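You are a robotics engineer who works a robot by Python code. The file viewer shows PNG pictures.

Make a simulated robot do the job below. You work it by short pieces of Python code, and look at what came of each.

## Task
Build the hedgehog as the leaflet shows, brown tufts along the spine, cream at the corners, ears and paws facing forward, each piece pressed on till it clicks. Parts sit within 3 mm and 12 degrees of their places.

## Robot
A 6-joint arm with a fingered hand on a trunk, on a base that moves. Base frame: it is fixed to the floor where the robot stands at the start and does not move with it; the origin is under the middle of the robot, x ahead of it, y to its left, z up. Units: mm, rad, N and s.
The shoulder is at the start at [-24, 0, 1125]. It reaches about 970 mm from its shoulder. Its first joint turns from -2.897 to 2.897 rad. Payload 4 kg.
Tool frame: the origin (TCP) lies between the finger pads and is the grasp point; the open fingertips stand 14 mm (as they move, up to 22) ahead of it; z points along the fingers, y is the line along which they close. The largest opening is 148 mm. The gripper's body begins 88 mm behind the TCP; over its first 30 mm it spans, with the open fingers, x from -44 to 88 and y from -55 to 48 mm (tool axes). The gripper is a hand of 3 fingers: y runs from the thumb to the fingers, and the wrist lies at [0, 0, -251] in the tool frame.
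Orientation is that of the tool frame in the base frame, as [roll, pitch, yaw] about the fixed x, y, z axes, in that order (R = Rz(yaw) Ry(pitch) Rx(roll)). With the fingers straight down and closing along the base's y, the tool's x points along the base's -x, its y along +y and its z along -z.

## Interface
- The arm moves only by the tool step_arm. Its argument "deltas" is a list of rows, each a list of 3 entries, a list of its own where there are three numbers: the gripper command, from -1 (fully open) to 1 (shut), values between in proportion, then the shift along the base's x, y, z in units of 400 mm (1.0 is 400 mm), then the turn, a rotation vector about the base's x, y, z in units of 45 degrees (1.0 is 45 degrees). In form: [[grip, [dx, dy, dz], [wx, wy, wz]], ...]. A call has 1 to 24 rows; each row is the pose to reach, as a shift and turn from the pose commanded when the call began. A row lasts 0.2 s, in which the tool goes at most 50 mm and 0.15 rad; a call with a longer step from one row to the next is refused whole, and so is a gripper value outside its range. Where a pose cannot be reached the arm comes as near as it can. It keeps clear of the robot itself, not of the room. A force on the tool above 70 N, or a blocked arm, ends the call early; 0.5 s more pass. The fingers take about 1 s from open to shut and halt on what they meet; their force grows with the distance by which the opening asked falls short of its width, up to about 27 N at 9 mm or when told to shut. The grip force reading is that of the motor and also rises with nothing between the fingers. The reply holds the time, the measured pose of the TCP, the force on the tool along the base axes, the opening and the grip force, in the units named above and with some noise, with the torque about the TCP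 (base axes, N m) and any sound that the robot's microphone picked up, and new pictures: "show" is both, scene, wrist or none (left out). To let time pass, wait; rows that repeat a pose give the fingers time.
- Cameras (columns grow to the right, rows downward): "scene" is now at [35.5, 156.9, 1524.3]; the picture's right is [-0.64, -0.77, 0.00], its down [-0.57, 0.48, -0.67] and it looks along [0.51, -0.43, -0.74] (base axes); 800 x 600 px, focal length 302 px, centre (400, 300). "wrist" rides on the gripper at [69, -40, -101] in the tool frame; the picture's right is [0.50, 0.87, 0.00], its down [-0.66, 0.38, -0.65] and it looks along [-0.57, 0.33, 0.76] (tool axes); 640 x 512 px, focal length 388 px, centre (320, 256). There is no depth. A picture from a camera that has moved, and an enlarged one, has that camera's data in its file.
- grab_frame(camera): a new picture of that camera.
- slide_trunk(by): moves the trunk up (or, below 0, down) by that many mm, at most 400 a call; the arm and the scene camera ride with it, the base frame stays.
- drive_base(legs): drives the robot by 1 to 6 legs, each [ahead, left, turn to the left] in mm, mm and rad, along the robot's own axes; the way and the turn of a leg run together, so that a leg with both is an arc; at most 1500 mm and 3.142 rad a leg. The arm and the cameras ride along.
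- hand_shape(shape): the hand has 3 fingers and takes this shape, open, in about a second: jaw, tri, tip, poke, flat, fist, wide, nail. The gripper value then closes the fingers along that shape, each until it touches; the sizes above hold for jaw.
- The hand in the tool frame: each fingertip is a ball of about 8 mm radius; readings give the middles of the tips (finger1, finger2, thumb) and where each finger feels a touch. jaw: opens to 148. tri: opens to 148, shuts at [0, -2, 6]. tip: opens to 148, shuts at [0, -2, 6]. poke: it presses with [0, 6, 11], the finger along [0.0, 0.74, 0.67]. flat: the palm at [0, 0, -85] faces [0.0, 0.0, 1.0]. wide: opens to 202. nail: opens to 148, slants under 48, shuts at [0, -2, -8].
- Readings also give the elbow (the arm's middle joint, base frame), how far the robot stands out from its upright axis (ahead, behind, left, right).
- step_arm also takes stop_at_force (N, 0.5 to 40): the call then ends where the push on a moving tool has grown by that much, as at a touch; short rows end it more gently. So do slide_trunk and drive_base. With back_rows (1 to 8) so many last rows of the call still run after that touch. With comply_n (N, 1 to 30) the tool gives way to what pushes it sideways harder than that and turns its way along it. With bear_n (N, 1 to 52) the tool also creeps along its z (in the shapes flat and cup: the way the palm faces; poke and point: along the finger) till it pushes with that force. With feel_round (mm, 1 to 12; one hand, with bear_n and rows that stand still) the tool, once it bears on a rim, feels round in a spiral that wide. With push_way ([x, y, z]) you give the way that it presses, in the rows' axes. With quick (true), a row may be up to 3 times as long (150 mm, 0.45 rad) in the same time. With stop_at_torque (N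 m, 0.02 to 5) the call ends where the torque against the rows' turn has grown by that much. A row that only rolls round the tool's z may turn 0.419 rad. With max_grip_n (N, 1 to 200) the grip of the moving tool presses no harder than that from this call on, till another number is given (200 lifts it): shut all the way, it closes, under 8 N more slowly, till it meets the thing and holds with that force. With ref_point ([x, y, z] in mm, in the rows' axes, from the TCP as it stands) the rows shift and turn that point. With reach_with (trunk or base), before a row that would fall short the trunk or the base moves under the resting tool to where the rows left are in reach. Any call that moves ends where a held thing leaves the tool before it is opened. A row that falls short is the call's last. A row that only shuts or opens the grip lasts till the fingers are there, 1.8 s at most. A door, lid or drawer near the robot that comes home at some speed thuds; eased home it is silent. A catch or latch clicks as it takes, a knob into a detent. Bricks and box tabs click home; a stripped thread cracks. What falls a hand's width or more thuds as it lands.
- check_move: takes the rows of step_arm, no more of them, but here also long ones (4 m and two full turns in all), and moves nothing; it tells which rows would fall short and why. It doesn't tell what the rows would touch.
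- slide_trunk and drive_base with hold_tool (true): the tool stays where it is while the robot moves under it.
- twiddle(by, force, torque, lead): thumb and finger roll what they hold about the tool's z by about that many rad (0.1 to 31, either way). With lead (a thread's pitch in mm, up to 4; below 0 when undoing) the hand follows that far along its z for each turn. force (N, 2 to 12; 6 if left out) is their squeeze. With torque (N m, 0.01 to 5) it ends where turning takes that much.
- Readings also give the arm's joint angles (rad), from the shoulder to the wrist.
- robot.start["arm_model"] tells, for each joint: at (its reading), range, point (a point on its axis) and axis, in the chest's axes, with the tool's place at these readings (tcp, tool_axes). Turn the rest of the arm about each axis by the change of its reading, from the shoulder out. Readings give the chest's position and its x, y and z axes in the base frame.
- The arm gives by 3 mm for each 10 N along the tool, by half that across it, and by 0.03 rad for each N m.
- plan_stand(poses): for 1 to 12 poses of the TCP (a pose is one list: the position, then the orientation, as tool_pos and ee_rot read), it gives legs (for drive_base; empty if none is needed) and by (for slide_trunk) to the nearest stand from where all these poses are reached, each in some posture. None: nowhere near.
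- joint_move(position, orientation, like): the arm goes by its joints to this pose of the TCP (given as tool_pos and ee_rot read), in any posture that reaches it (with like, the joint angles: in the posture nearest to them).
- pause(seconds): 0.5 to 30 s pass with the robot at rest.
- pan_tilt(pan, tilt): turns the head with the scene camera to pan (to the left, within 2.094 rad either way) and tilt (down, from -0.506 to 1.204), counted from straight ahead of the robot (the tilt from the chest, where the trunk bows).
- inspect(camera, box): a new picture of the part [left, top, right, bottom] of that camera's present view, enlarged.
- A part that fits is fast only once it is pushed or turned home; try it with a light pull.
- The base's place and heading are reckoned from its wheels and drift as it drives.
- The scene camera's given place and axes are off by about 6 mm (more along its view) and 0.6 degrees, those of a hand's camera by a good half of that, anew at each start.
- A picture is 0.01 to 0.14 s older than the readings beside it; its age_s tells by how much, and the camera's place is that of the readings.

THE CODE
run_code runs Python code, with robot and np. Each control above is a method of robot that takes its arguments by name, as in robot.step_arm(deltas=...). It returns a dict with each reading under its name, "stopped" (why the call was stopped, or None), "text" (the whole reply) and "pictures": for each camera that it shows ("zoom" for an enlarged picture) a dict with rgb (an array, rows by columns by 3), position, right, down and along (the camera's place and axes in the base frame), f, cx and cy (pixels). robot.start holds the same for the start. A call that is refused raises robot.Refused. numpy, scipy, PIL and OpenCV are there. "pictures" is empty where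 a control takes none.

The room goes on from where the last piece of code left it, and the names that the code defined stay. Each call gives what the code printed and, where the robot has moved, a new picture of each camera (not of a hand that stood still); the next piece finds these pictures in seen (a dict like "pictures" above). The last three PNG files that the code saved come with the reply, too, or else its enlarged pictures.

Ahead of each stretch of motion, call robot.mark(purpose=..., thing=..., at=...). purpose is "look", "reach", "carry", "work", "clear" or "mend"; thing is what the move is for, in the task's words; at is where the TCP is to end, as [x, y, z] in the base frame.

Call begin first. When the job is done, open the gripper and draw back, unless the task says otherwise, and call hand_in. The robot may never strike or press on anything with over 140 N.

Request:
begin()

```text
The code runs in /workdir/runs/start0.
clock: 0.0
tool_pos: [325.5, -113.9, 1021.7]
ee_rot: [3.141, -0.001, -3.141]
wrist_force: [-0.1, -0.6, -0.1]
moment: [0.0, -0.02, 0.01]
gripper_width: 147.8
finger_force: 0.1
shape: jaw
fingertips: [[71.0, 41.2, 5.7], [-70.3, 41.8, 5.6], [0.4, -81.9, 5.8]]
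joint angles: [0.333, 0.033, 0.0, 2.194, 0.061, 0.789, -1.944]
elbow: [70.9, -18.9, 1490.4]
trunk travel left (down, up): [-275.0, 42.0]
robot x, y, heading: [-0.6, -1.0, 0.002]
stands out: [409.0, 278.0, 358.0, 260.0]
chest position: [-54.0, -0.1, 1129.0]
chest axes: [[0.9912, 0.0, -0.1322], [0.0, 1.0, 0.0], [0.1322, 0.0, 0.9912]]
head pan, tilt: [-0.7, 0.84]
at 0 s; pictures: scene, wrist
```

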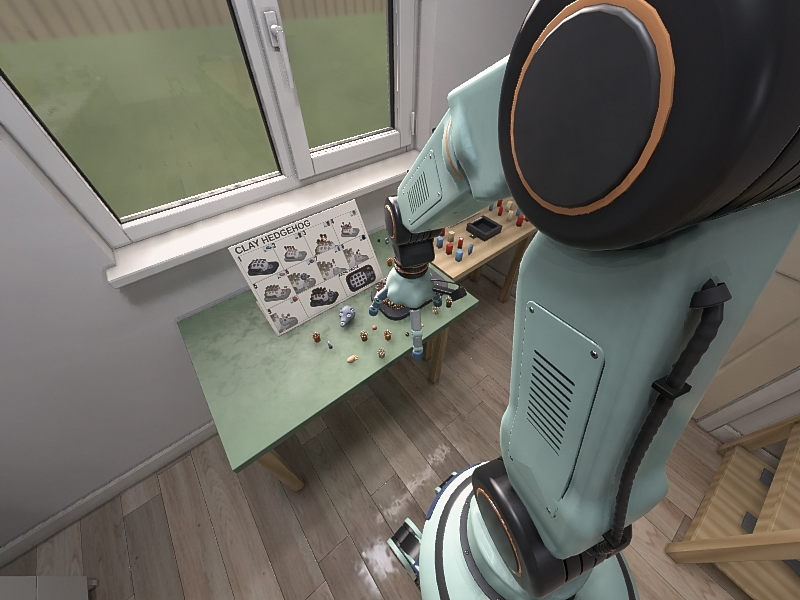

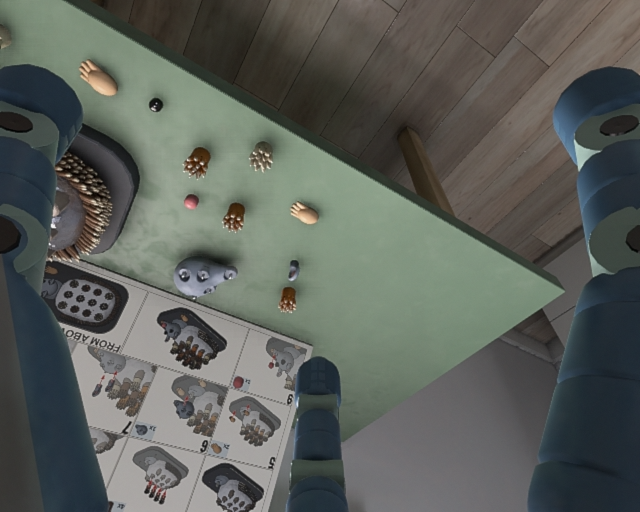

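```python
import numpy as np, cv2
from PIL import Image
print(robot.start.keys())
print(robot.start['arm_model'])
for k,v in robot.start['pictures'].items():
    print(k,{a:b for a,b in v.items() if a!='rgb'})
r=robot.inspect(camera='scene',box=[220,190,400,340])
Image.fromarray(r['pictures']['zoom']['rgb']).save('a.png')
print({a:b for a,b in r['pictures']['zoom'].items() if a!='rgb'}, r['pictures']['zoom']['rgb'].shape)
r=robot.inspect(camera='scene',box=[300,270,480,390])
Image.fromarray(r['pictures']['zoom']['rgb']).save('b.png')
r=robot.inspect(camera='wrist',box=[40,260,330,512])
Image.fromarray(r['pictures']['zoom']['rgb'][::-1,::-1]).save('c.png')
```

```text
dict_keys(['stopped', 'text', 'clock', 'tool_pos', 'ee_rot', 'wrist_force', 'moment', 'gripper_width', 'finger_force', 'shape', 'fingertips', 'joint angles', 'elbow', 'trunk travel left (down, up)', 'robot x, y, heading', 'stands out', 'chest position', 'chest axes', 'head pan, tilt', 'pictures', 'arm_model'])
{'at': [0.33388, 0.03351, 0.0, 2.1944, 0.06109, 0.78924, -1.94499], 'range': [[-2.86234, 2.86234], [-1.46608, 2.05949], [0.0, 0.0], [0.03491, 2.56563], [-2.86234, 2.86234], [-2.00713, 2.00713], [-3.00197, 3.00197]], 'point': [[30.0, 0.0, -167.5], [30.0, 0.0, 0.0], [33.6, -1.2, 112.3], [77.8, -16.6, 372.9], [182.4, -52.9, 335.5], [358.2, -113.8, 191.9], [367.5, -113.8, 122.5]], 'axis': [[0.0, 0.0, -1.0], [0.3276, 0.9448, 0.0], [0.0, 0.0, 0.0], [0.3276, 0.9448, 0.0], [0.748, -0.2594, -0.6109], [0.3622, 0.9308, 0.0483], [0.1322, 0.0, -0.9912]], 'slides': [False, False, False, False, False, False, False], 'tcp': [391.4, -113.8, -56.6], 'tool_axes': [[-0.9912, -0.0001, -0.1322], [0.0, 1.0, 0.0], [0.1322, 0.0, -0.9912]]}
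scene {'position': array([  35.5,  156.9, 1524.3]), 'right': array([-0.6439, -0.7651,  0.    ]), 'down': array([-0.5699,  0.4796, -0.6672]), 'along': array([ 0.5105, -0.4296, -0.7449]), 'f': 301.5, 'cx': 400.0, 'cy': 300.0, 'age_s': 0.072}
wrist {'position': array([ 257.3, -154. , 1122.5]), 'right': array([-4.995e-01,  8.663e-01, -2.000e-04]), 'down': array([0.6561, 0.3786, 0.6528]), 'along': array([ 0.5656,  0.3259, -0.7575]), 'f': 387.8, 'cx': 320.0, 'cy': 256.0, 'age_s': 0.079}
{'position': array([  35.5,  156.9, 1524.3]), 'right': array([-0.6439, -0.7651,  0.    ]), 'down': array([-0.5699,  0.4796, -0.6672]), 'along': array([ 0.5105, -0.4296, -0.7449]), 'f': 1206.1, 'cx': 760.0, 'cy': 440.0, 'age_s': 0.072} (600, 800, 3)
at 0 s; pictures: a.png, b.png, c.png
```

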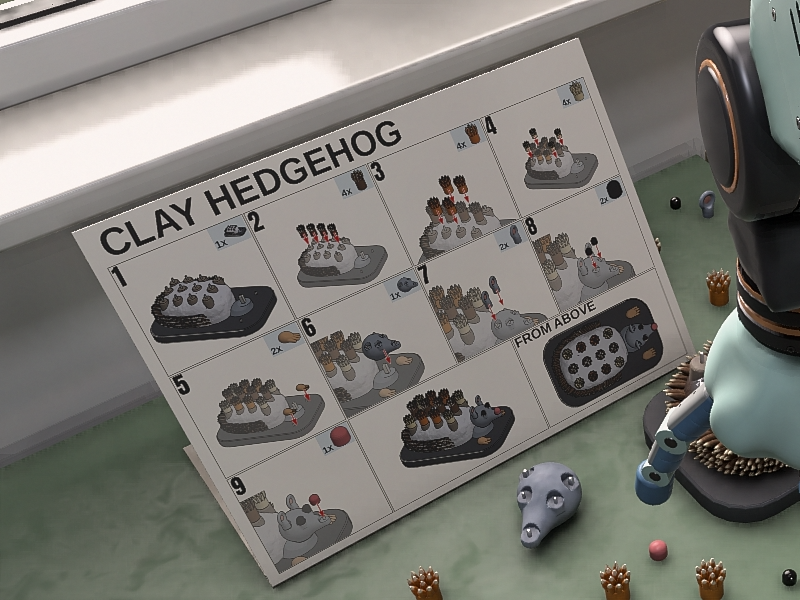

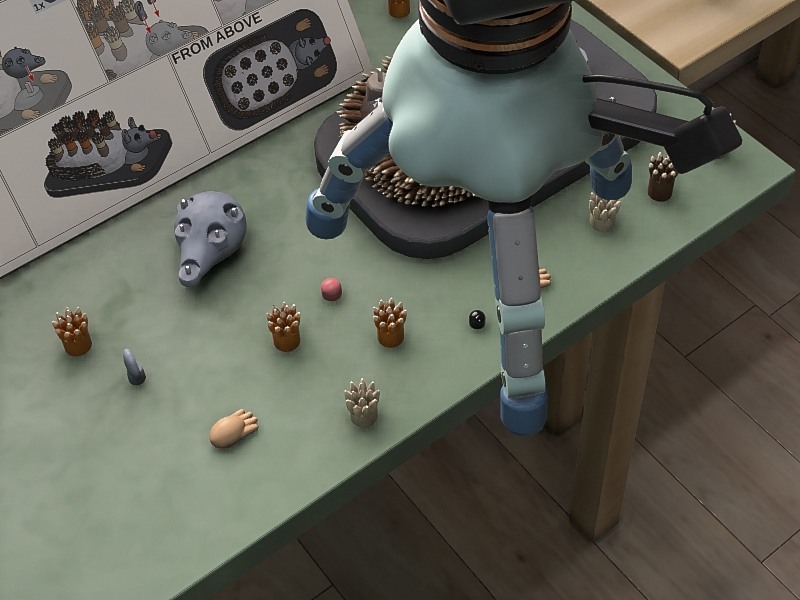

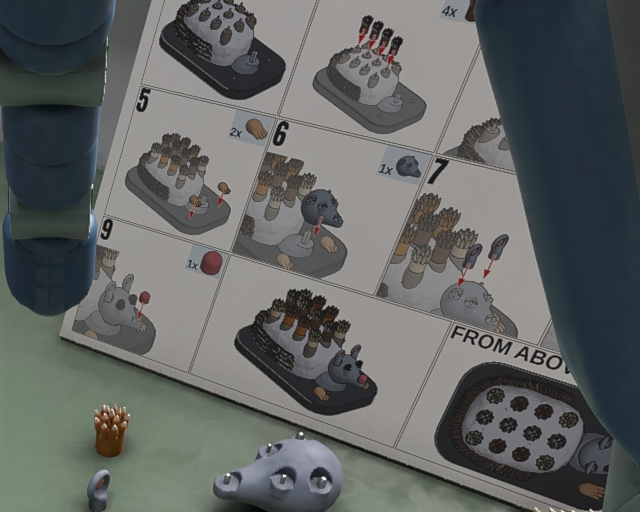

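```python
def zoom(cam,box,name=None,rot=False):
    r=robot.inspect(camera=cam,box=[float(b) for b in box])
    p=r['pictures']['zoom']
    if name:
        im=p['rgb'][::-1,::-1] if rot else p['rgb']
        Image.fromarray(im).save(name)
    return p
z1=zoom('scene',[235,215,335,290],'a.png')
z2=zoom('scene',[295,195,395,270],'b.png')
z3=zoom('scene',[295,250,395,325],'c.png')
print(z1['f'],z1['rgb'].shape)
```

```text
2412.1 (600, 800, 3)
at 0 s; pictures: a.png, b.png, c.png
```

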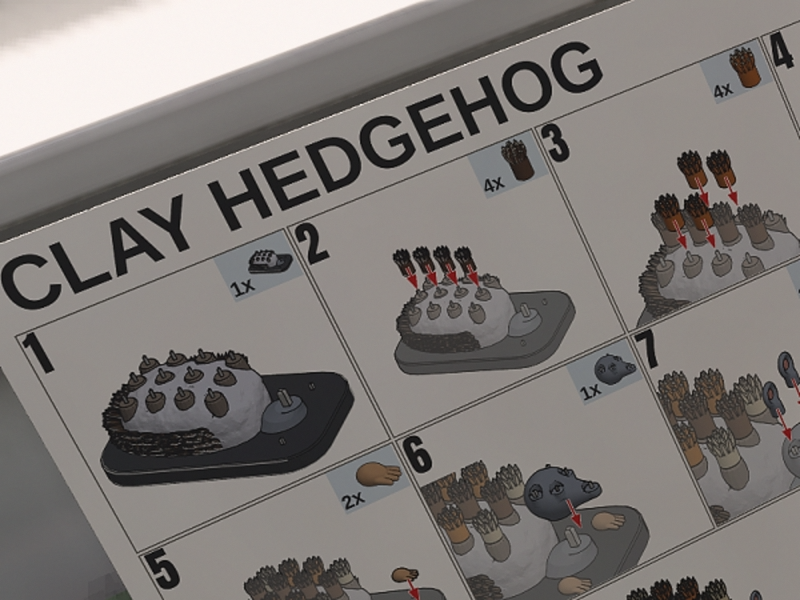

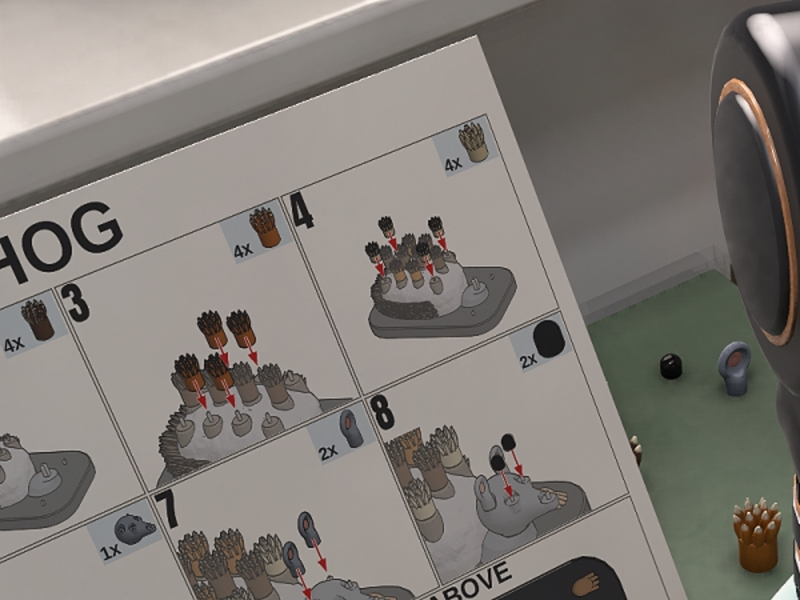

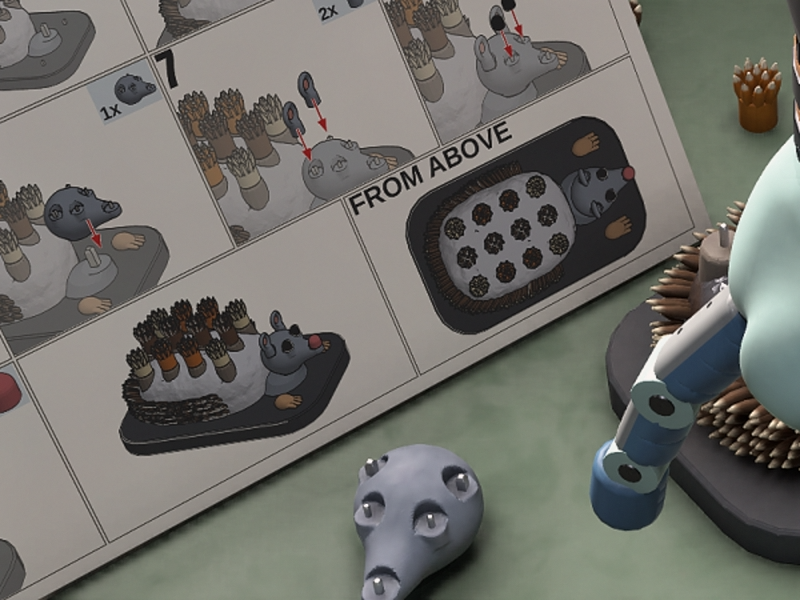

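```python
z1=zoom('scene',[250,270,350,345],'a.png')
z2=zoom('scene',[300,290,400,365],'b.png')
z3=zoom('wrist',[0,0,340,272],'c.png')
```

```text
at 0 s; pictures: a.png, b.png, c.png
```

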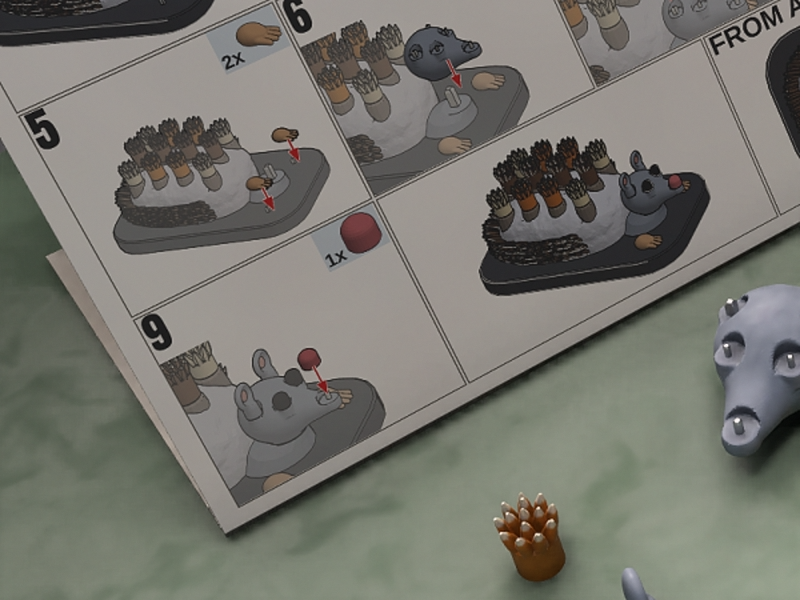

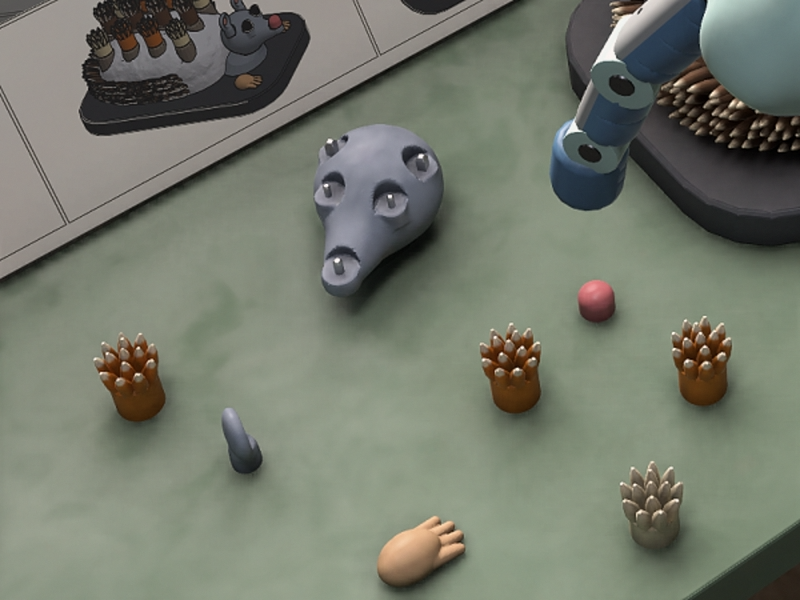

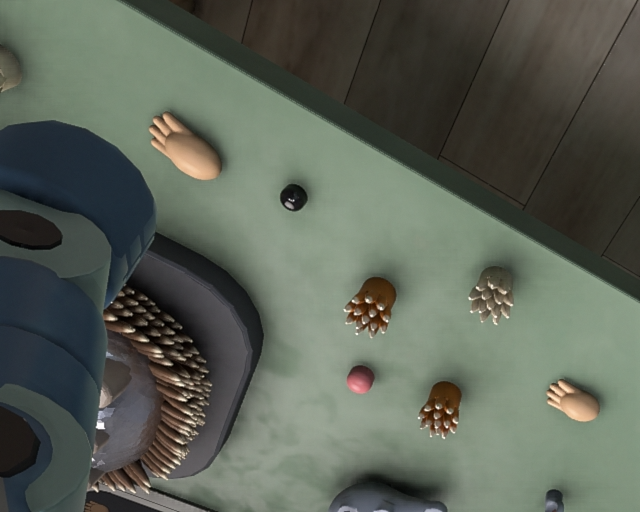

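```python
def ray(p,u,v):
    d=np.array(p['along'])+np.array(p['right'])*(u-p['cx'])/p['f']+np.array(p['down'])*(v-p['cy'])/p['f']
    return np.array(p['position'],float), d/np.linalg.norm(d)
def tri(rays):
    A=np.zeros((3,3));b=np.zeros(3)
    for o,d in rays:
        M=np.eye(3)-np.outer(d,d);A+=M;b+=M@o
    x=np.linalg.solve(A,b)
    return x,[float(np.linalg.norm(np.cross(x-o,d))) for o,d in rays]
def onz(p,u,v,z):
    o,d=ray(p,u,v);return o+d*(z-o[2])/d[2]
def proj(p,X):
    X=np.array(X,float)-p['position']
    z=X@p['along']
    return np.array([p['cx']+p['f']*(X@p['right'])/z,p['cy']+p['f']*(X@p['down'])/z])
np.set_printoptions(precision=2,suppress=True,linewidth=160)
print(tri([ray(z2,596,300),ray(z3,360,379)]))
print(tri([ray(z2,410,558),ray(z3,580,405)]))
print(tri([ray(z2,702,345),ray(z3,368,315)]))
print(tri([ray(z2,511,352),ray(z3,438,420)]))
zS=zoom('scene',[400,265,500,340],'a.png')
zS2=zoom('scene',[360,220,460,295],'b.png')
zS3=zoom('scene',[350,280,450,355],'c.png')
```

```text
(array([ 543.19, -159.8 ,  735.07]), [4.5569214012512615, 4.556921401251313])
(array([491.01, -33.28, 736.79]), [4.433436629082462, 4.433436629082604])
(array([ 485.1 , -169.1 ,  756.36]), [4.074991004593564, 4.074991004593486])
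(array([ 528.38, -109.38,  760.73]), [4.846573449228373, 4.84657344922832])
at 0 s; pictures: a.png, b.png, c.png
```

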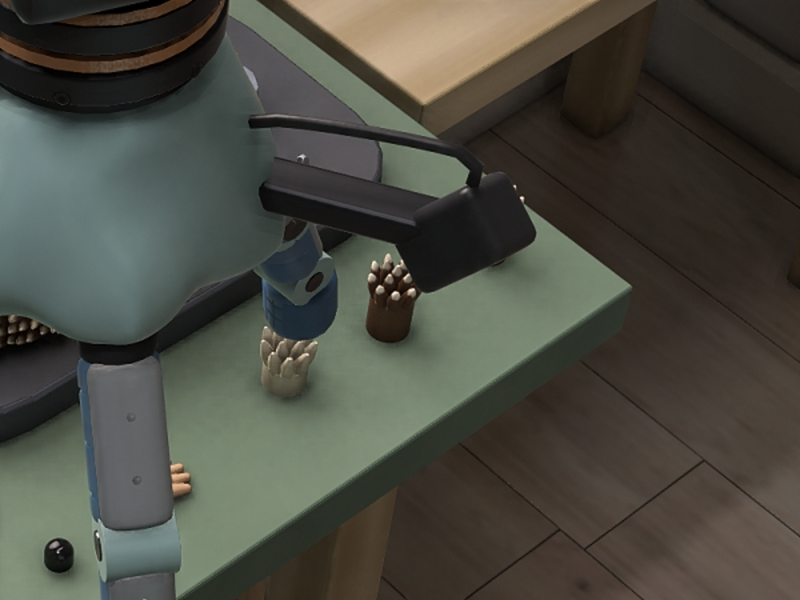

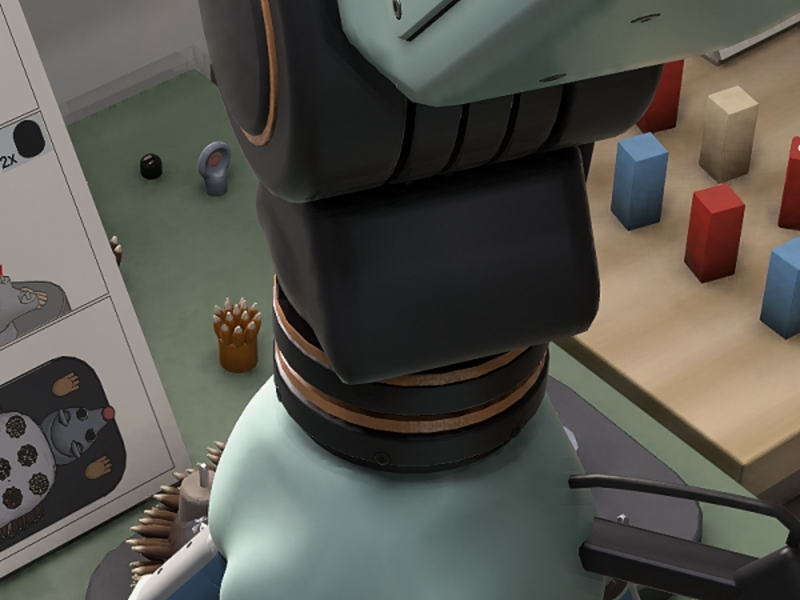

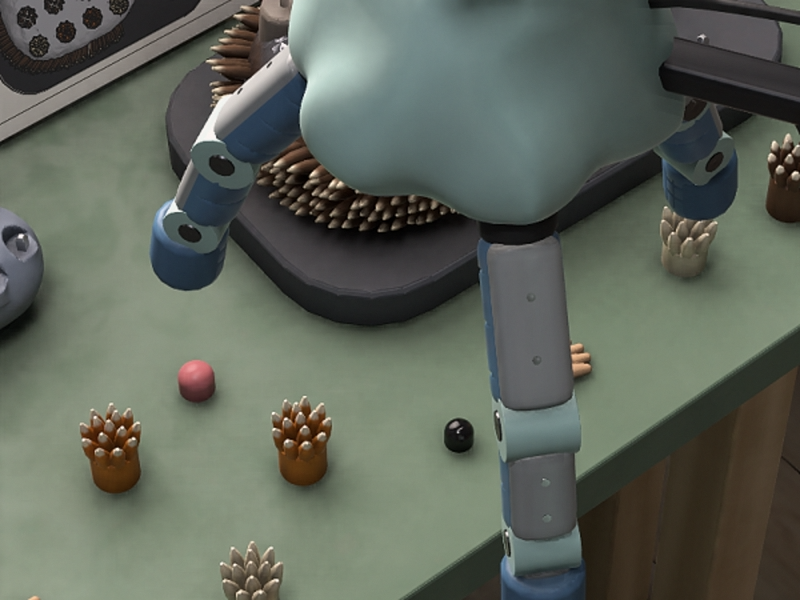

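```python
S0=robot.start['pictures']['scene'];W0=robot.start['pictures']['wrist']
for n,uv in dict(c1=(233,470),c2=(479,301),c3=(178,321),c4=(384,229),leafL=(278,336),leafR=(384,280)).items():
    print(n,onz(S0,*uv,727))
print('plate corner',onz(zS3,370,322,727),onz(zS3,168,150,727),onz(zS,381,175,745))
print('eye2',onz(zS2,151,168,733),'ear2',onz(zS2,215,187,730),'tuft',onz(zS2,238,362,727),'tuft hid',onz(zS2,113,250,755))
print('cream',onz(zS,285,382,727),'brown',onz(zS,389,328,727),'?',onz(zS,497,252,727))
print('head',onz(z2,380,190,750))
print('leaflet top',tri([ray(S0,228,248),ray(W0,300,520)]))
print(robot.start['text'])
```

```text
c1 [423.67 345.08 727.  ]
c2 [ 398.23 -513.8   727.  ]
c3 [987.5  325.31 727.  ]
c4 [ 956.37 -523.96  727.  ]
leafL [715.26  96.23 727.  ]
leafR [ 698.33 -321.97  727.  ]
plate corner [ 520.35 -234.7   727.  ] [ 653.02 -227.71  727.  ] [ 507.53 -465.06  745.  ]
eye2 [ 894.8  -448.28  733.  ] ear2 [ 863.08 -466.6   730.  ] tuft [ 749.33 -390.78  727.  ] tuft hid [ 830.01 -376.26  755.  ]
cream [ 458.66 -358.45  727.  ] brown [ 451.22 -414.59  727.  ] ? [ 451.31 -484.28  727.  ]
head [ 631.34 -117.24  750.  ]
leaflet top (array([812.13, 110.57, 986.44]), [34.457535305936936, 34.457535305936794])
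clock: 0.0
tool_pos: [325.5, -113.9, 1021.7]
ee_rot: [3.141, -0.001, -3.141]
wrist_force: [-0.1, -0.6, -0.1]
moment: [0.0, -0.02, 0.01]
gripper_width: 147.8
finger_force: 0.1
shape: jaw
fingertips: [[71.0, 41.2, 5.7], [-70.3, 41.8, 5.6], [0.4, -81.9, 5.8]]
joint angles: [0.333, 0.033, 0.0, 2.194, 0.061, 0.789, -1.944]
elbow: [70.9, -18.9, 1490.4]
trunk travel left (down, up): [-275.0, 42.0]
robot x, y, heading: [-0.6, -1.0, 0.002]
stands out: [409.0, 278.0, 358.0, 260.0]
chest position: [-54.0, -0.1, 1129.0]
chest axes: [[0.9912, 0.0, -0.1322], [0.0, 1.0, 0.0], [0.1322, 0.0, 0.9912]]
head pan, tilt: [-0.7, 0.84]
at 0 s; pictures: none, as the robot has not moved
```

```python
for n,uv in dict(st1=(680,555),st2=(720,450),leg1=(297,488),leg2=(434,381),leg3=(503,300),wall=(700,420),base1=(390,545),base2=(440,490)).items():
    print(n,onz(S0,*uv,0))
def P(x,y,z,yaw=np.pi): return [x,y,z,np.pi,0,yaw]
for poses in ([P(560,20,735),P(450,-484,735),P(895,-448,735),P(580,-350,850)],
              [P(560,20,735),P(450,-484,735),P(750,-390,735),P(580,-350,850)],
              [P(895,-448,735),P(580,-350,850)]):
    r=robot.plan_stand(poses=poses);print(r['text'])
z=zoom('scene',[340,400,660,600],'a.png')
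z=zoom('scene',[400,150,600,420],'b.png')
```

```text
st1 [-627.56 -698.29    0.  ]
st2 [ -610.61 -1262.93     0.  ]
leg1 [528.02 328.68   0.  ]
leg2 [ 505.22 -481.48    0.  ]
leg3 [  630.01 -1257.06     0.  ]
wall [ -503.08 -1351.64    -0.  ]
base1 [116.93 139.73   0.  ]
base2 [ 121.74 -142.46    0.  ]
legs: [[375.0, -150.0, 0.0]]
by: -200.0
legs: [[300.0, -150.0, 0.0]]
by: 0.0
legs: [[375.0, -150.0, 0.0]]
by: -200.0
at 0 s; pictures: scene, wrist, a.png, b.png
```

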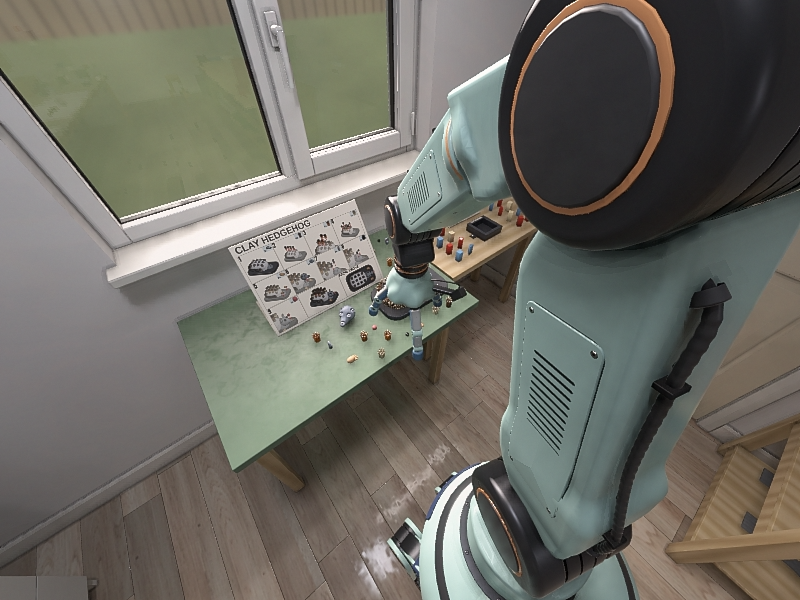

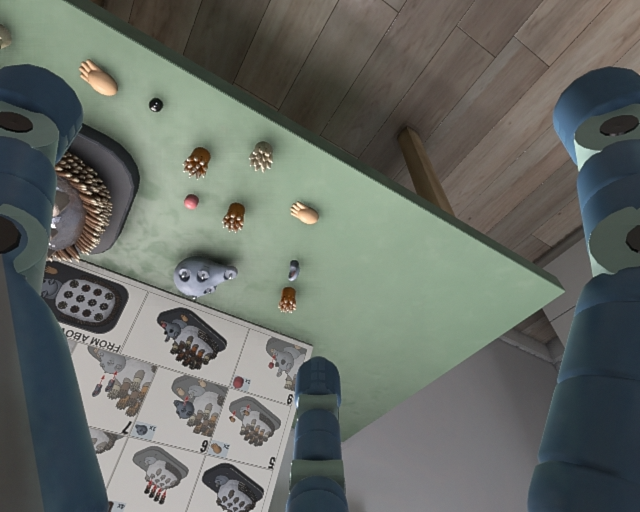

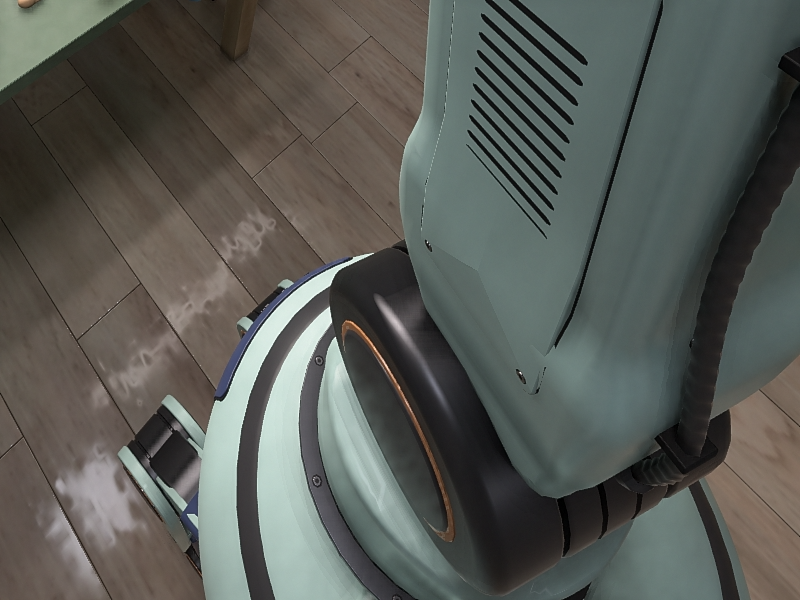

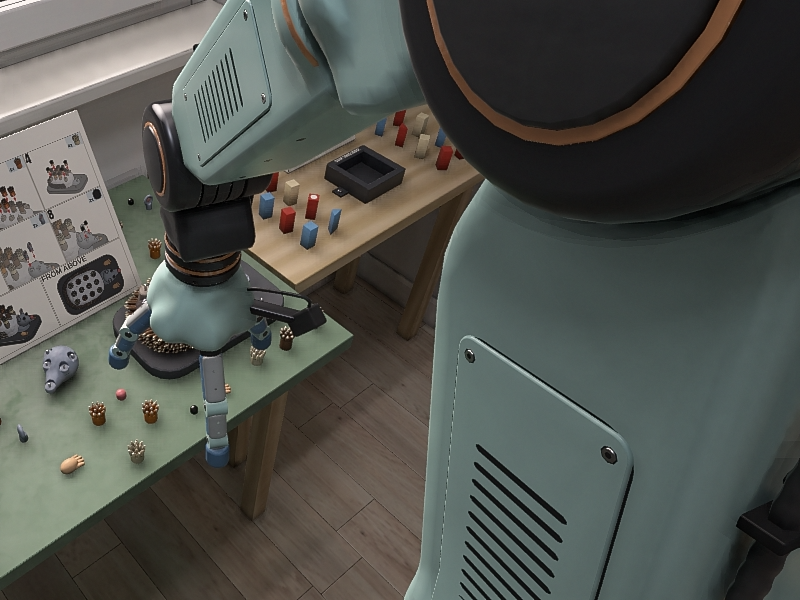

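```python
from scipy.spatial.transform import Rotation as Rot
st=robot.start
def chk(pos,rv=(0,0,0),cur=None):
    cur=np.array(cur if cur is not None else st['tool_pos'])
    d=(np.array(pos)-cur)/400
    r=robot.check_move(deltas=[[-1,list(map(float,d)),list(map(float,np.array(rv)/(np.pi/4)))]])
    return r['text']
for x in (500,550,600,650,700):
    print(x,chk([x,-100,735]))
```

```text
500 every row is in reach
fingertips at the last pose, as now bent (base frame): [[430.0, -59.0, 729.0], [572.0, -59.0, 729.0], [501.0, -182.0, 729.0]]
550 every row is in reach
fingertips at the last pose, as now bent (base frame): [[480.0, -59.0, 729.0], [622.0, -59.0, 729.0], [551.0, -182.0, 729.0]]
600 every row is in reach
fingertips at the last pose, as now bent (base frame): [[530.0, -59.0, 729.0], [672.0, -59.0, 729.0], [601.0, -182.0, 729.0]]
650 every row is in reach
fingertips at the last pose, as now bent (base frame): [[580.0, -59.0, 729.0], [722.0, -59.0, 729.0], [651.0, -182.0, 729.0]]
700 would fall short: row 1 (row 1: the arm is stretched; short by 24.0 mm and 0.0 rad; no clear posture reaches the last pose from here; it does with the base 100.0 mm ahead and 0.0 to the left; it does with the tool turned by [0.0, -0.524, 0.0] rad about the base axes; with reach_with the robot looks for a place from which the rows are in reach)
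fingertips at the last pose, as now bent (base frame): [[630.0, -59.0, 729.0], [772.0, -59.0, 729.0], [701.0, -182.0, 729.0]]
at 0 s; pictures: scene, wrist
```

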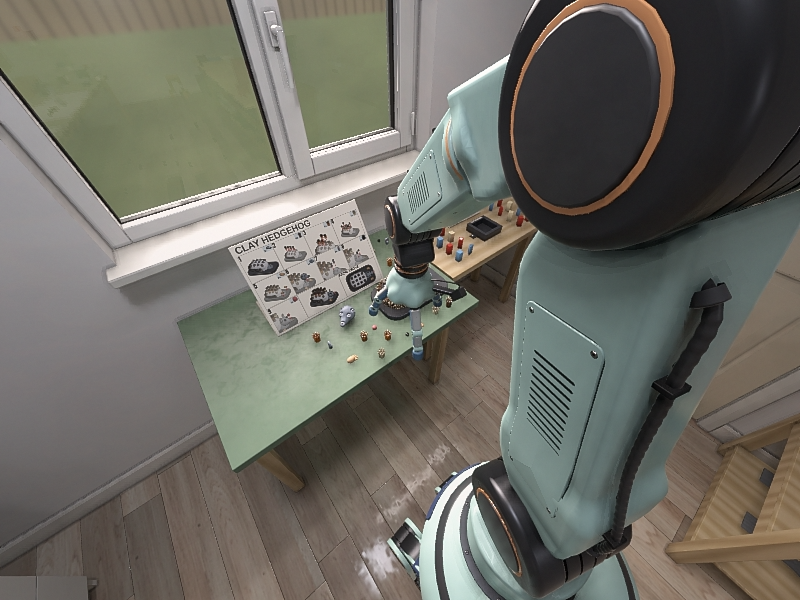

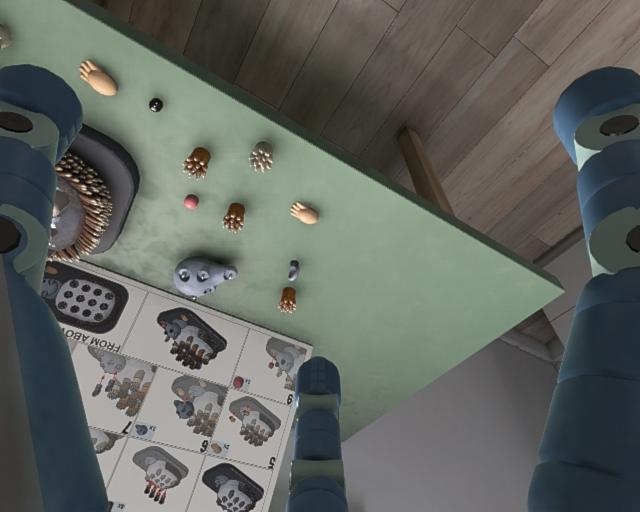

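```python
AM=robot.start['arm_model']
def fk(q,chest_p,chest_R,links=False):
    # product of exponentials in chest frame
    R=np.eye(3);t=np.zeros(3);pts=[]
    for i in range(7):
        ax=np.array(AM['axis'][i]);pt=np.array(AM['point'][i])
        pts.append(R@pt+t)
        if np.linalg.norm(ax)<.5: continue
        Ri=Rot.from_rotvec(ax/np.linalg.norm(ax)*(q[i]-AM['at'][i])).as_matrix()
        ti=pt-Ri@pt
        t=R@ti+t;R=R@Ri
    p=R@np.array(AM['tcp'])+t; Rt=R@np.array(AM['tool_axes']).T
    if links: return [chest_p+chest_R@x for x in pts+[p]]
    return chest_p+chest_R@p, chest_R@Rt
CP=np.array(st['chest position']);CR=np.array(st['chest axes']).T
print(fk(st['joint angles'],CP,CR))
from scipy.optimize import least_squares
def Rdown(yaw): return Rot.from_euler('xyz',[np.pi,0,yaw]).as_matrix()
IDX=[0,1,3,4,5,6]
def ik(p,R,cp,cR,q0):
    lo=np.array([AM['range'][i][0] for i in IDX]);hi=np.array([AM['range'][i][1] for i in IDX])
    def f(x):
        q=np.zeros(7);q[IDX]=x
        pp,RR=fk(q,cp,cR)
        return np.r_[pp-p,200*Rot.from_matrix(RR@R.T).as_rotvec()]
    s=least_squares(f,np.clip(np.array(q0)[IDX],lo+1e-3,hi-1e-3),bounds=(lo,hi))
    q=np.zeros(7);q[IDX]=s.x
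    return q,np.linalg.norm(s.fun)
for b in [(170,-330),(200,-330),(240,-400)]:
    print(b)
    for p in [(440,-240,733),(440,-300,733),(451,-415,745),(451,-415,850),(560,20,745),(580,-350,830),(830,-376,745),(895,-448,733),(863,-467,740)]:
        q,e=ik(np.array(p,float),Rdown(2.0),CP+[b[0],b[1],0],CR,[0,0.5,0,1.8,0,.8,-.5])
        print('  ',p,q,round(e,1))
```

```text
(array([ 326.85, -113.68, 1021.44]), array([[-1.,  0.,  0.],
       [-0.,  1., -0.],
       [-0., -0., -1.]]))
(170, -330)
   (440, -240, 733) [-0.28  0.76  0.    2.38  0.28 -0.14 -0.42] 0.0
   (440, -300, 733) [-0.1   0.76  0.    2.42  0.08 -0.17 -0.41] 0.0
   (451, -415, 745) [ 0.26  0.72  0.    2.37 -0.4  -0.09 -0.29] 0.0
   (451, -415, 850) [ 0.27  0.38  0.    2.45  0.19  0.19 -0.88] 0.0
   (560, 20, 745) [-0.69  0.94  0.    1.6  -0.17  0.51  0.4 ] 0.0
   (580, -350, 830) [ 0.05  0.57  0.    2.06  0.02  0.38 -0.49] 0.0
   (830, -376, 745) [ 0.07  1.27  0.    0.75  0.01  0.99 -0.5 ] 0.0
   (895, -448, 733) [ 0.15  1.53  0.    0.21  0.02  1.15 -0.59] 30.2
   (863, -467, 740) [ 0.19  1.52  0.    0.21  0.03  1.23 -0.62] 11.7
(200, -330)
   (440, -240, 733) [-0.31  0.77  0.    2.46  0.19 -0.22 -0.3 ] 0.0
   (440, -300, 733) [-0.11  0.77  0.    2.5   0.06 -0.26 -0.38] 0.0
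   (451, -415, 745) [ 0.28  0.73  0.    2.45 -0.22 -0.17 -0.49] 0.0
   (451, -415, 850) [ 0.3   0.36  0.    2.53  0.31  0.13 -1.03] 0.0
   (560, 20, 745) [-0.72  0.91  0.    1.69 -0.2   0.45  0.47] 0.0
   (580, -350, 830) [ 0.05  0.53  0.    2.16  0.02  0.32 -0.5 ] 0.0
   (830, -376, 745) [ 0.07  1.15  0.    1.    0.01  0.86 -0.51] 0.0
   (895, -448, 733) [ 0.16  1.53  0.    0.21  0.02  1.22 -0.59] 11.7
   (863, -467, 740) [ 0.19  1.37  0.    0.55  0.03  1.1  -0.63] 0.0
(240, -400)
   (440, -240, 733) [-0.59  0.79  0.    2.47  0.31 -0.24 -0.15] 0.0
   (440, -300, 733) [-0.39  0.79  0.    2.55  0.16 -0.33 -0.19] 0.0
   (451, -415, 745) [ 0.06  0.75  0.    2.57 -0.03 -0.28 -0.46] 6.6
   (451, -415, 850) [ 0.06  0.35  0.    2.57  0.04  0.19 -0.53] 26.1
   (560, 20, 745) [-0.86  0.96  0.    1.59 -0.21  0.51  0.61] 0.0
   (580, -350, 830) [-0.14  0.49  0.    2.28 -0.08  0.24 -0.22] 0.0
   (830, -376, 745) [-0.04  1.05  0.    1.25 -0.01  0.71 -0.39] 0.0
   (895, -448, 733) [ 0.07  1.27  0.    0.77  0.01  0.96 -0.5 ] 0.0
   (863, -467, 740) [ 0.1   1.15  0.    1.03  0.02  0.83 -0.54] 0.0
at 0 s; pictures: none, as the robot has not moved
```

```python
robot.mark(purpose='reach',thing='brown tuft',at=[475,-464,1022])
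r=robot.drive_base(legs=[[150,-350,0]])
print(r['text'])
```

```text
clock: 3.9
tool_pos: [476.3, -459.7, 1022.6]
ee_rot: [3.142, -0.002, -3.139]
wrist_force: [0.7, 0.5, -0.6]
moment: [-0.01, 0.01, -0.01]
gripper_width: 147.8
finger_force: 0.1
shape: jaw
fingertips: [[71.0, 41.2, 5.7], [-70.3, 41.8, 5.6], [0.4, -81.9, 5.8]]
joint angles: [0.333, 0.033, 0.0, 2.194, 0.061, 0.789, -1.944]
elbow: [222.7, -363.5, 1490.9]
trunk travel left (down, up): [-275.0, 42.0]
robot x, y, heading: [147.9, -349.9, 0.002]
stands out: [409.0, 278.0, 358.0, 260.0]
chest position: [96.6, -348.4, 1128.9]
chest axes: [[0.9912, 0.0039, -0.1323], [-0.0039, 1.0, 0.0002], [0.1323, 0.0003, 0.9912]]
head pan, tilt: [-0.7, 0.84]
at 4 s; pictures: scene, wrist
```

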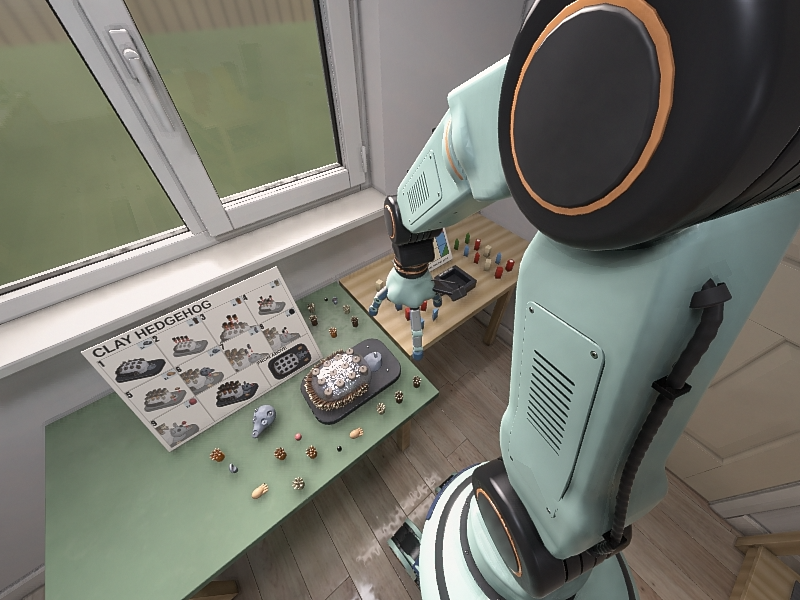

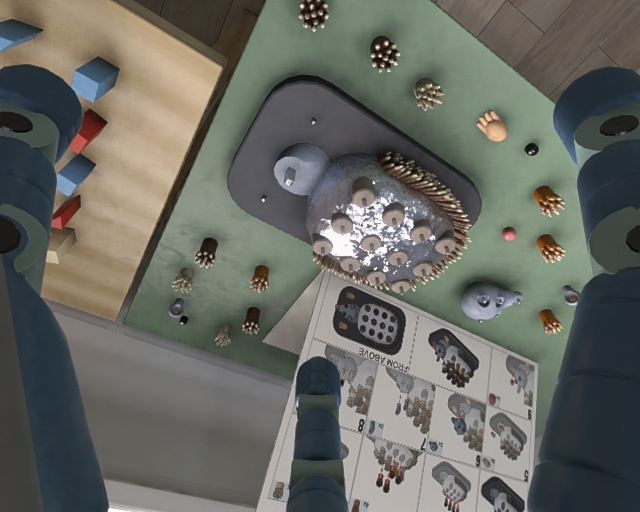

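```python
last=r
S1=seen['scene'];W1=seen['wrist']
s1b=zoom('scene',[290,335,410,425],'a.png')
s1f=zoom('scene',[285,275,385,350],'b.png')
w1b=zoom('wrist',[270,140,470,300],'c.png')
```

```text
at 4 s; pictures: a.png, b.png, c.png
```

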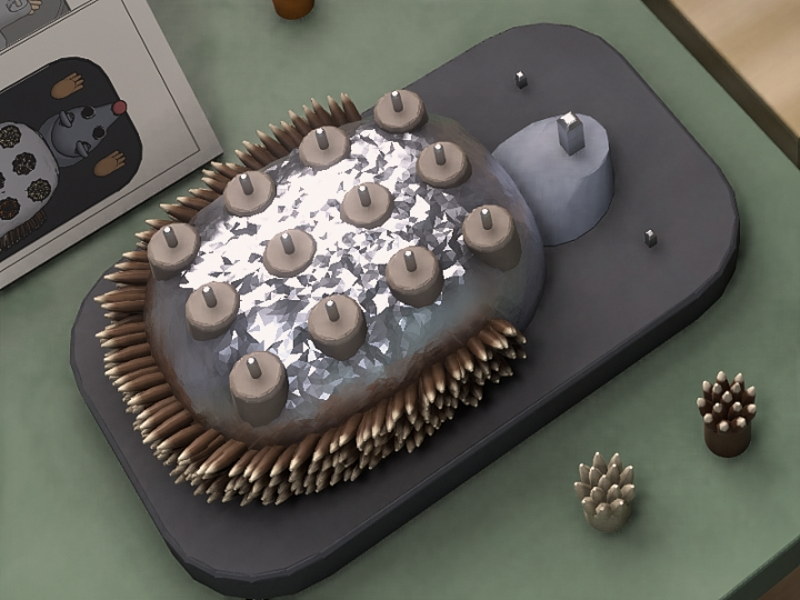

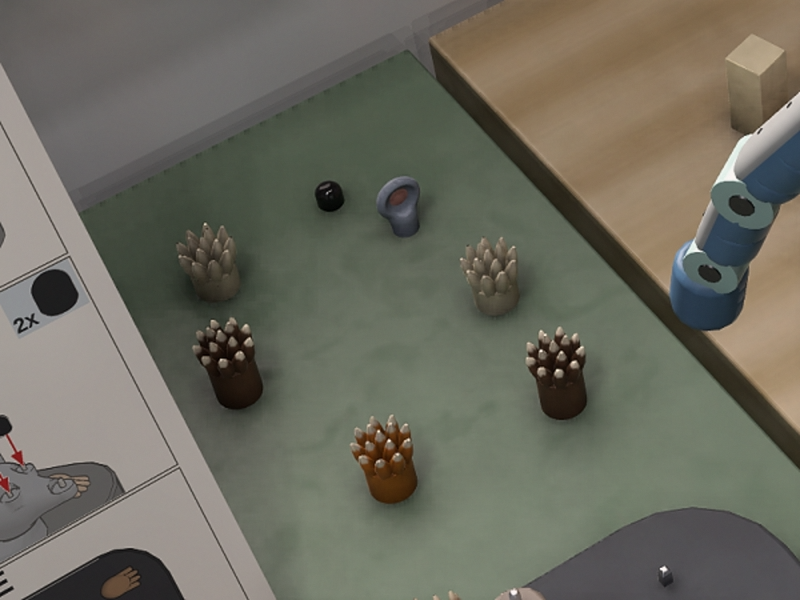

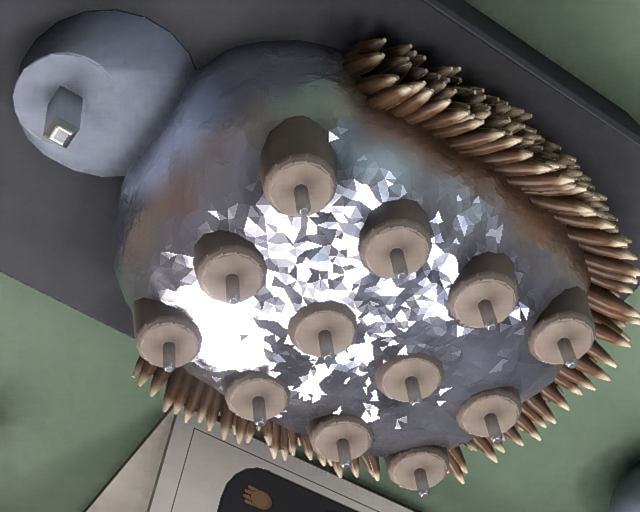

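```python
# rows: N (near, -x), M (spine), F (far); index 0 = rear .. 3 = front(head end)
sp={'N0':(251,361),'N1':(329,303),'N2':(408,255),'N3':(485,211),'M0':(206,289),'M1':(284,235),'M2':(362,188),'M3':(439,146),'F0':(167,229),'F1':(243,176),'F2':(319,132),'F3':(395,94),'neck':(569,118)}
wp={'N0':(571,363),'N1':(490,325),'N2':(401,276),'N3':(304,211),'M0':(496,440),'M1':(416,400),'M2':(327,356),'M3':(233,300),'F0':(423,493),'F1':(346,463),'F2':(260,421),'F3':(169,367),'neck':(59,134)}
for k in sp: print(k,*tri([ray(s1b,*sp[k]),ray(w1b,*wp[k])]))
w1f=zoom('wrist',[140,220,300,348],'a.png')
w1n=zoom('wrist',[280,0,480,160],'b.png')
s1n=zoom('scene',[330,365,440,460],'c.png')
```

```text
N0 [ 554.49 -266.13  829.78] [3.180392832076336, 3.1803928320764636]
N1 [ 553.62 -299.94  833.57] [3.0047366148688126, 3.004736614868667]
N2 [ 551.98 -333.67  833.37] [3.556433628747906, 3.5564336287479184]
N3 [ 550.5  -368.01  828.77] [3.116174872709714, 3.1161748727097196]
M0 [ 588.39 -267.85  833.96] [3.5082916992076285, 3.5082916992074646]
M1 [ 587.12 -301.72  835.89] [2.8039239046321836, 2.8039239046321764]
M2 [ 585.87 -335.74  835.76] [3.312876589931695, 3.3128765899315664]
M3 [ 583.96 -370.02  832.87] [3.359960880086865, 3.3599608800870913]
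F0 [ 622.3  -269.69  830.27] [3.518299120512713, 3.5182991205127503]
F1 [ 620.66 -303.4   834.7 ] [3.2669970492669616, 3.266997049267095]
F2 [ 619.55 -337.11  833.68] [3.5194812320414894, 3.5194812320415547]
F3 [ 617.82 -371.3   829.29] [3.5820050503267113, 3.5820050503266567]
neck [ 583.06 -430.27  792.2 ] [3.1942372781968853, 3.194237278197022]
at 4 s; pictures: a.png, b.png, c.png
```

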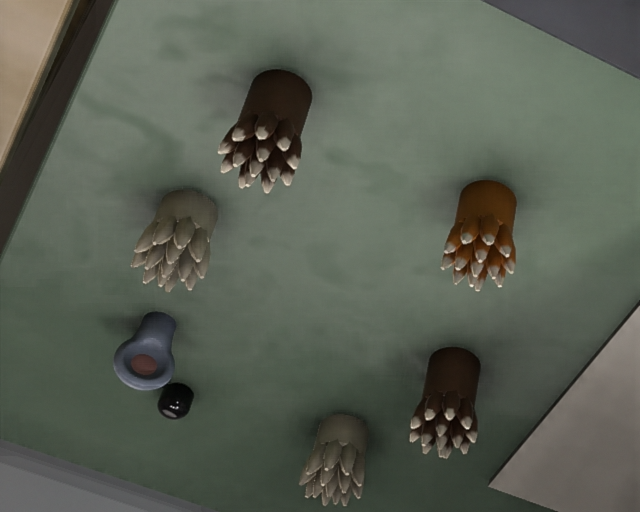

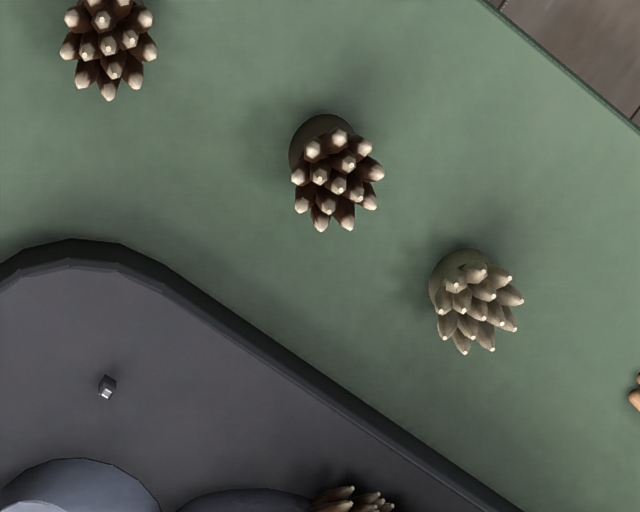

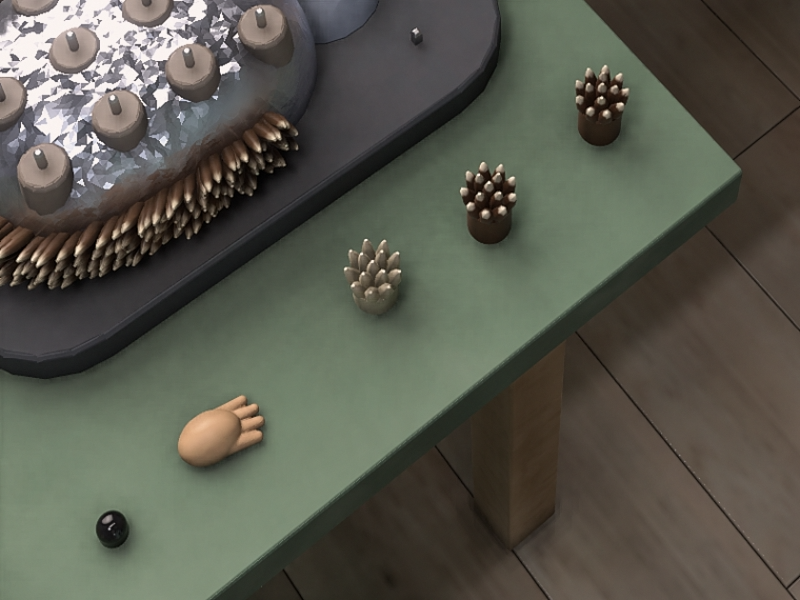

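```python
print('pawpeg near',tri([ray(s1b,651,234),ray(w1n,105,392)]))
print('brownA top',tri([ray(s1n,601,84),ray(w1n,108,47)]))
print('brownB top',tri([ray(s1n,488,180),ray(w1n,338,188)]))
print('creamA top',tri([ray(s1n,374,256),ray(w1n,484,318)]))
print('brownC top',tri([ray(s1f,555,343),ray(w1f,256,170)]))
print('brownD top',tri([ray(s1f,223,335),ray(w1f,442,440)]))
print('russet top',tri([ray(s1f,381,432),ray(w1f,478,270)]))
print('creamB top',tri([ray(s1f,489,252),ray(w1f,168,272)]))
print('creamC top',tri([ray(s1f,206,238),ray(w1f,330,487)]))
print('eye2',tri([ray(s1f,329,196),ray(w1f,175,400)]))
print('ear2',tri([ray(s1f,398,197),ray(w1f,143,363)]))
print('table corner',tri([ray(s1f,409,51),ray(W1,124,324)]))
print('eye1',tri([ray(s1n,112,529),ray(W1,532,149.5)]))
print('leaf bottom right',tri([ray(s1b,222,152),ray(w1b,176,410)]))
print('leaf back foot',onz(w1f,488,487,727))
print('leaf top right',tri([ray(S1,275.5,266),ray(S0,354.5,198.5)]))
print('leaf top left',tri([ray(S1,80,350),ray(S0,228,248)]))
print('leaf bottom right',tri([ray(S1,323,358),ray(S0,384,279)]))
z=zoom('scene',[190,390,340,510],'a.png'); s1l=z
z=zoom('wrist',[440,180,640,340],'b.png'); w1l=z
z=zoom('wrist',[200,80,360,208],'c.png'); w1p=z
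```

```text
pawpeg near (array([ 532.89, -432.95,  758.81]), [3.161784899876071, 3.161784899875953])
brownA top (array([ 456.76, -476.13,  766.14]), [1.4620179458691427, 1.4620179458691362])
brownB top (array([ 453.25, -409.41,  770.36]), [1.631966177804696, 1.631966177804648])
creamA top (array([ 459.46, -353.86,  767.82]), [2.1584135750348357, 2.1584135750348254])
brownC top (array([ 737.07, -462.6 ,  777.17]), [4.013369800130786, 4.013369800131124])
brownD top (array([ 825.61, -364.13,  776.95]), [4.464082780716635, 4.464082780716513])
russet top (array([ 746.52, -387.5 ,  773.22]), [3.8836015277767184, 3.883601527777002])
creamB top (array([ 798.4 , -471.2 ,  771.62]), [4.234323799681911, 4.234323799681812])
creamC top (array([ 881.39, -385.71,  769.73]), [3.937533694498058, 3.937533694497932])
eye2 (array([ 892.48, -445.95,  745.12]), [5.0922273402095035, 5.092227340209519])
ear2 (array([ 860.03, -463.62,  759.43]), [4.982611700676202, 4.9826117006766175])
table corner (array([ 944.15, -519.89,  747.39]), [4.806756797452032, 4.806756797452315])
eye1 (array([ 449.45, -217.48,  740.41]), [2.8709744333037115, 2.8709744333036573])
leaf bottom right (array([ 698.42, -318.39,  741.76]), [5.73193010672947, 5.731930106729835])
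leaf back foot [ 912.69 -316.3   727.  ]
leaf top right (array([ 835.42, -318.26, 1004.94]), [1.0399094214621396, 1.0399094214621316])
leaf top left (array([854.42,  93.95, 998.96]), [2.6305174773172775, 2.6305174773170403])
leaf bottom right (array([ 690.39, -315.85,  742.55]), [0.6788610421346144, 0.6788610421345572])
at 4 s; pictures: a.png, b.png, c.png
```

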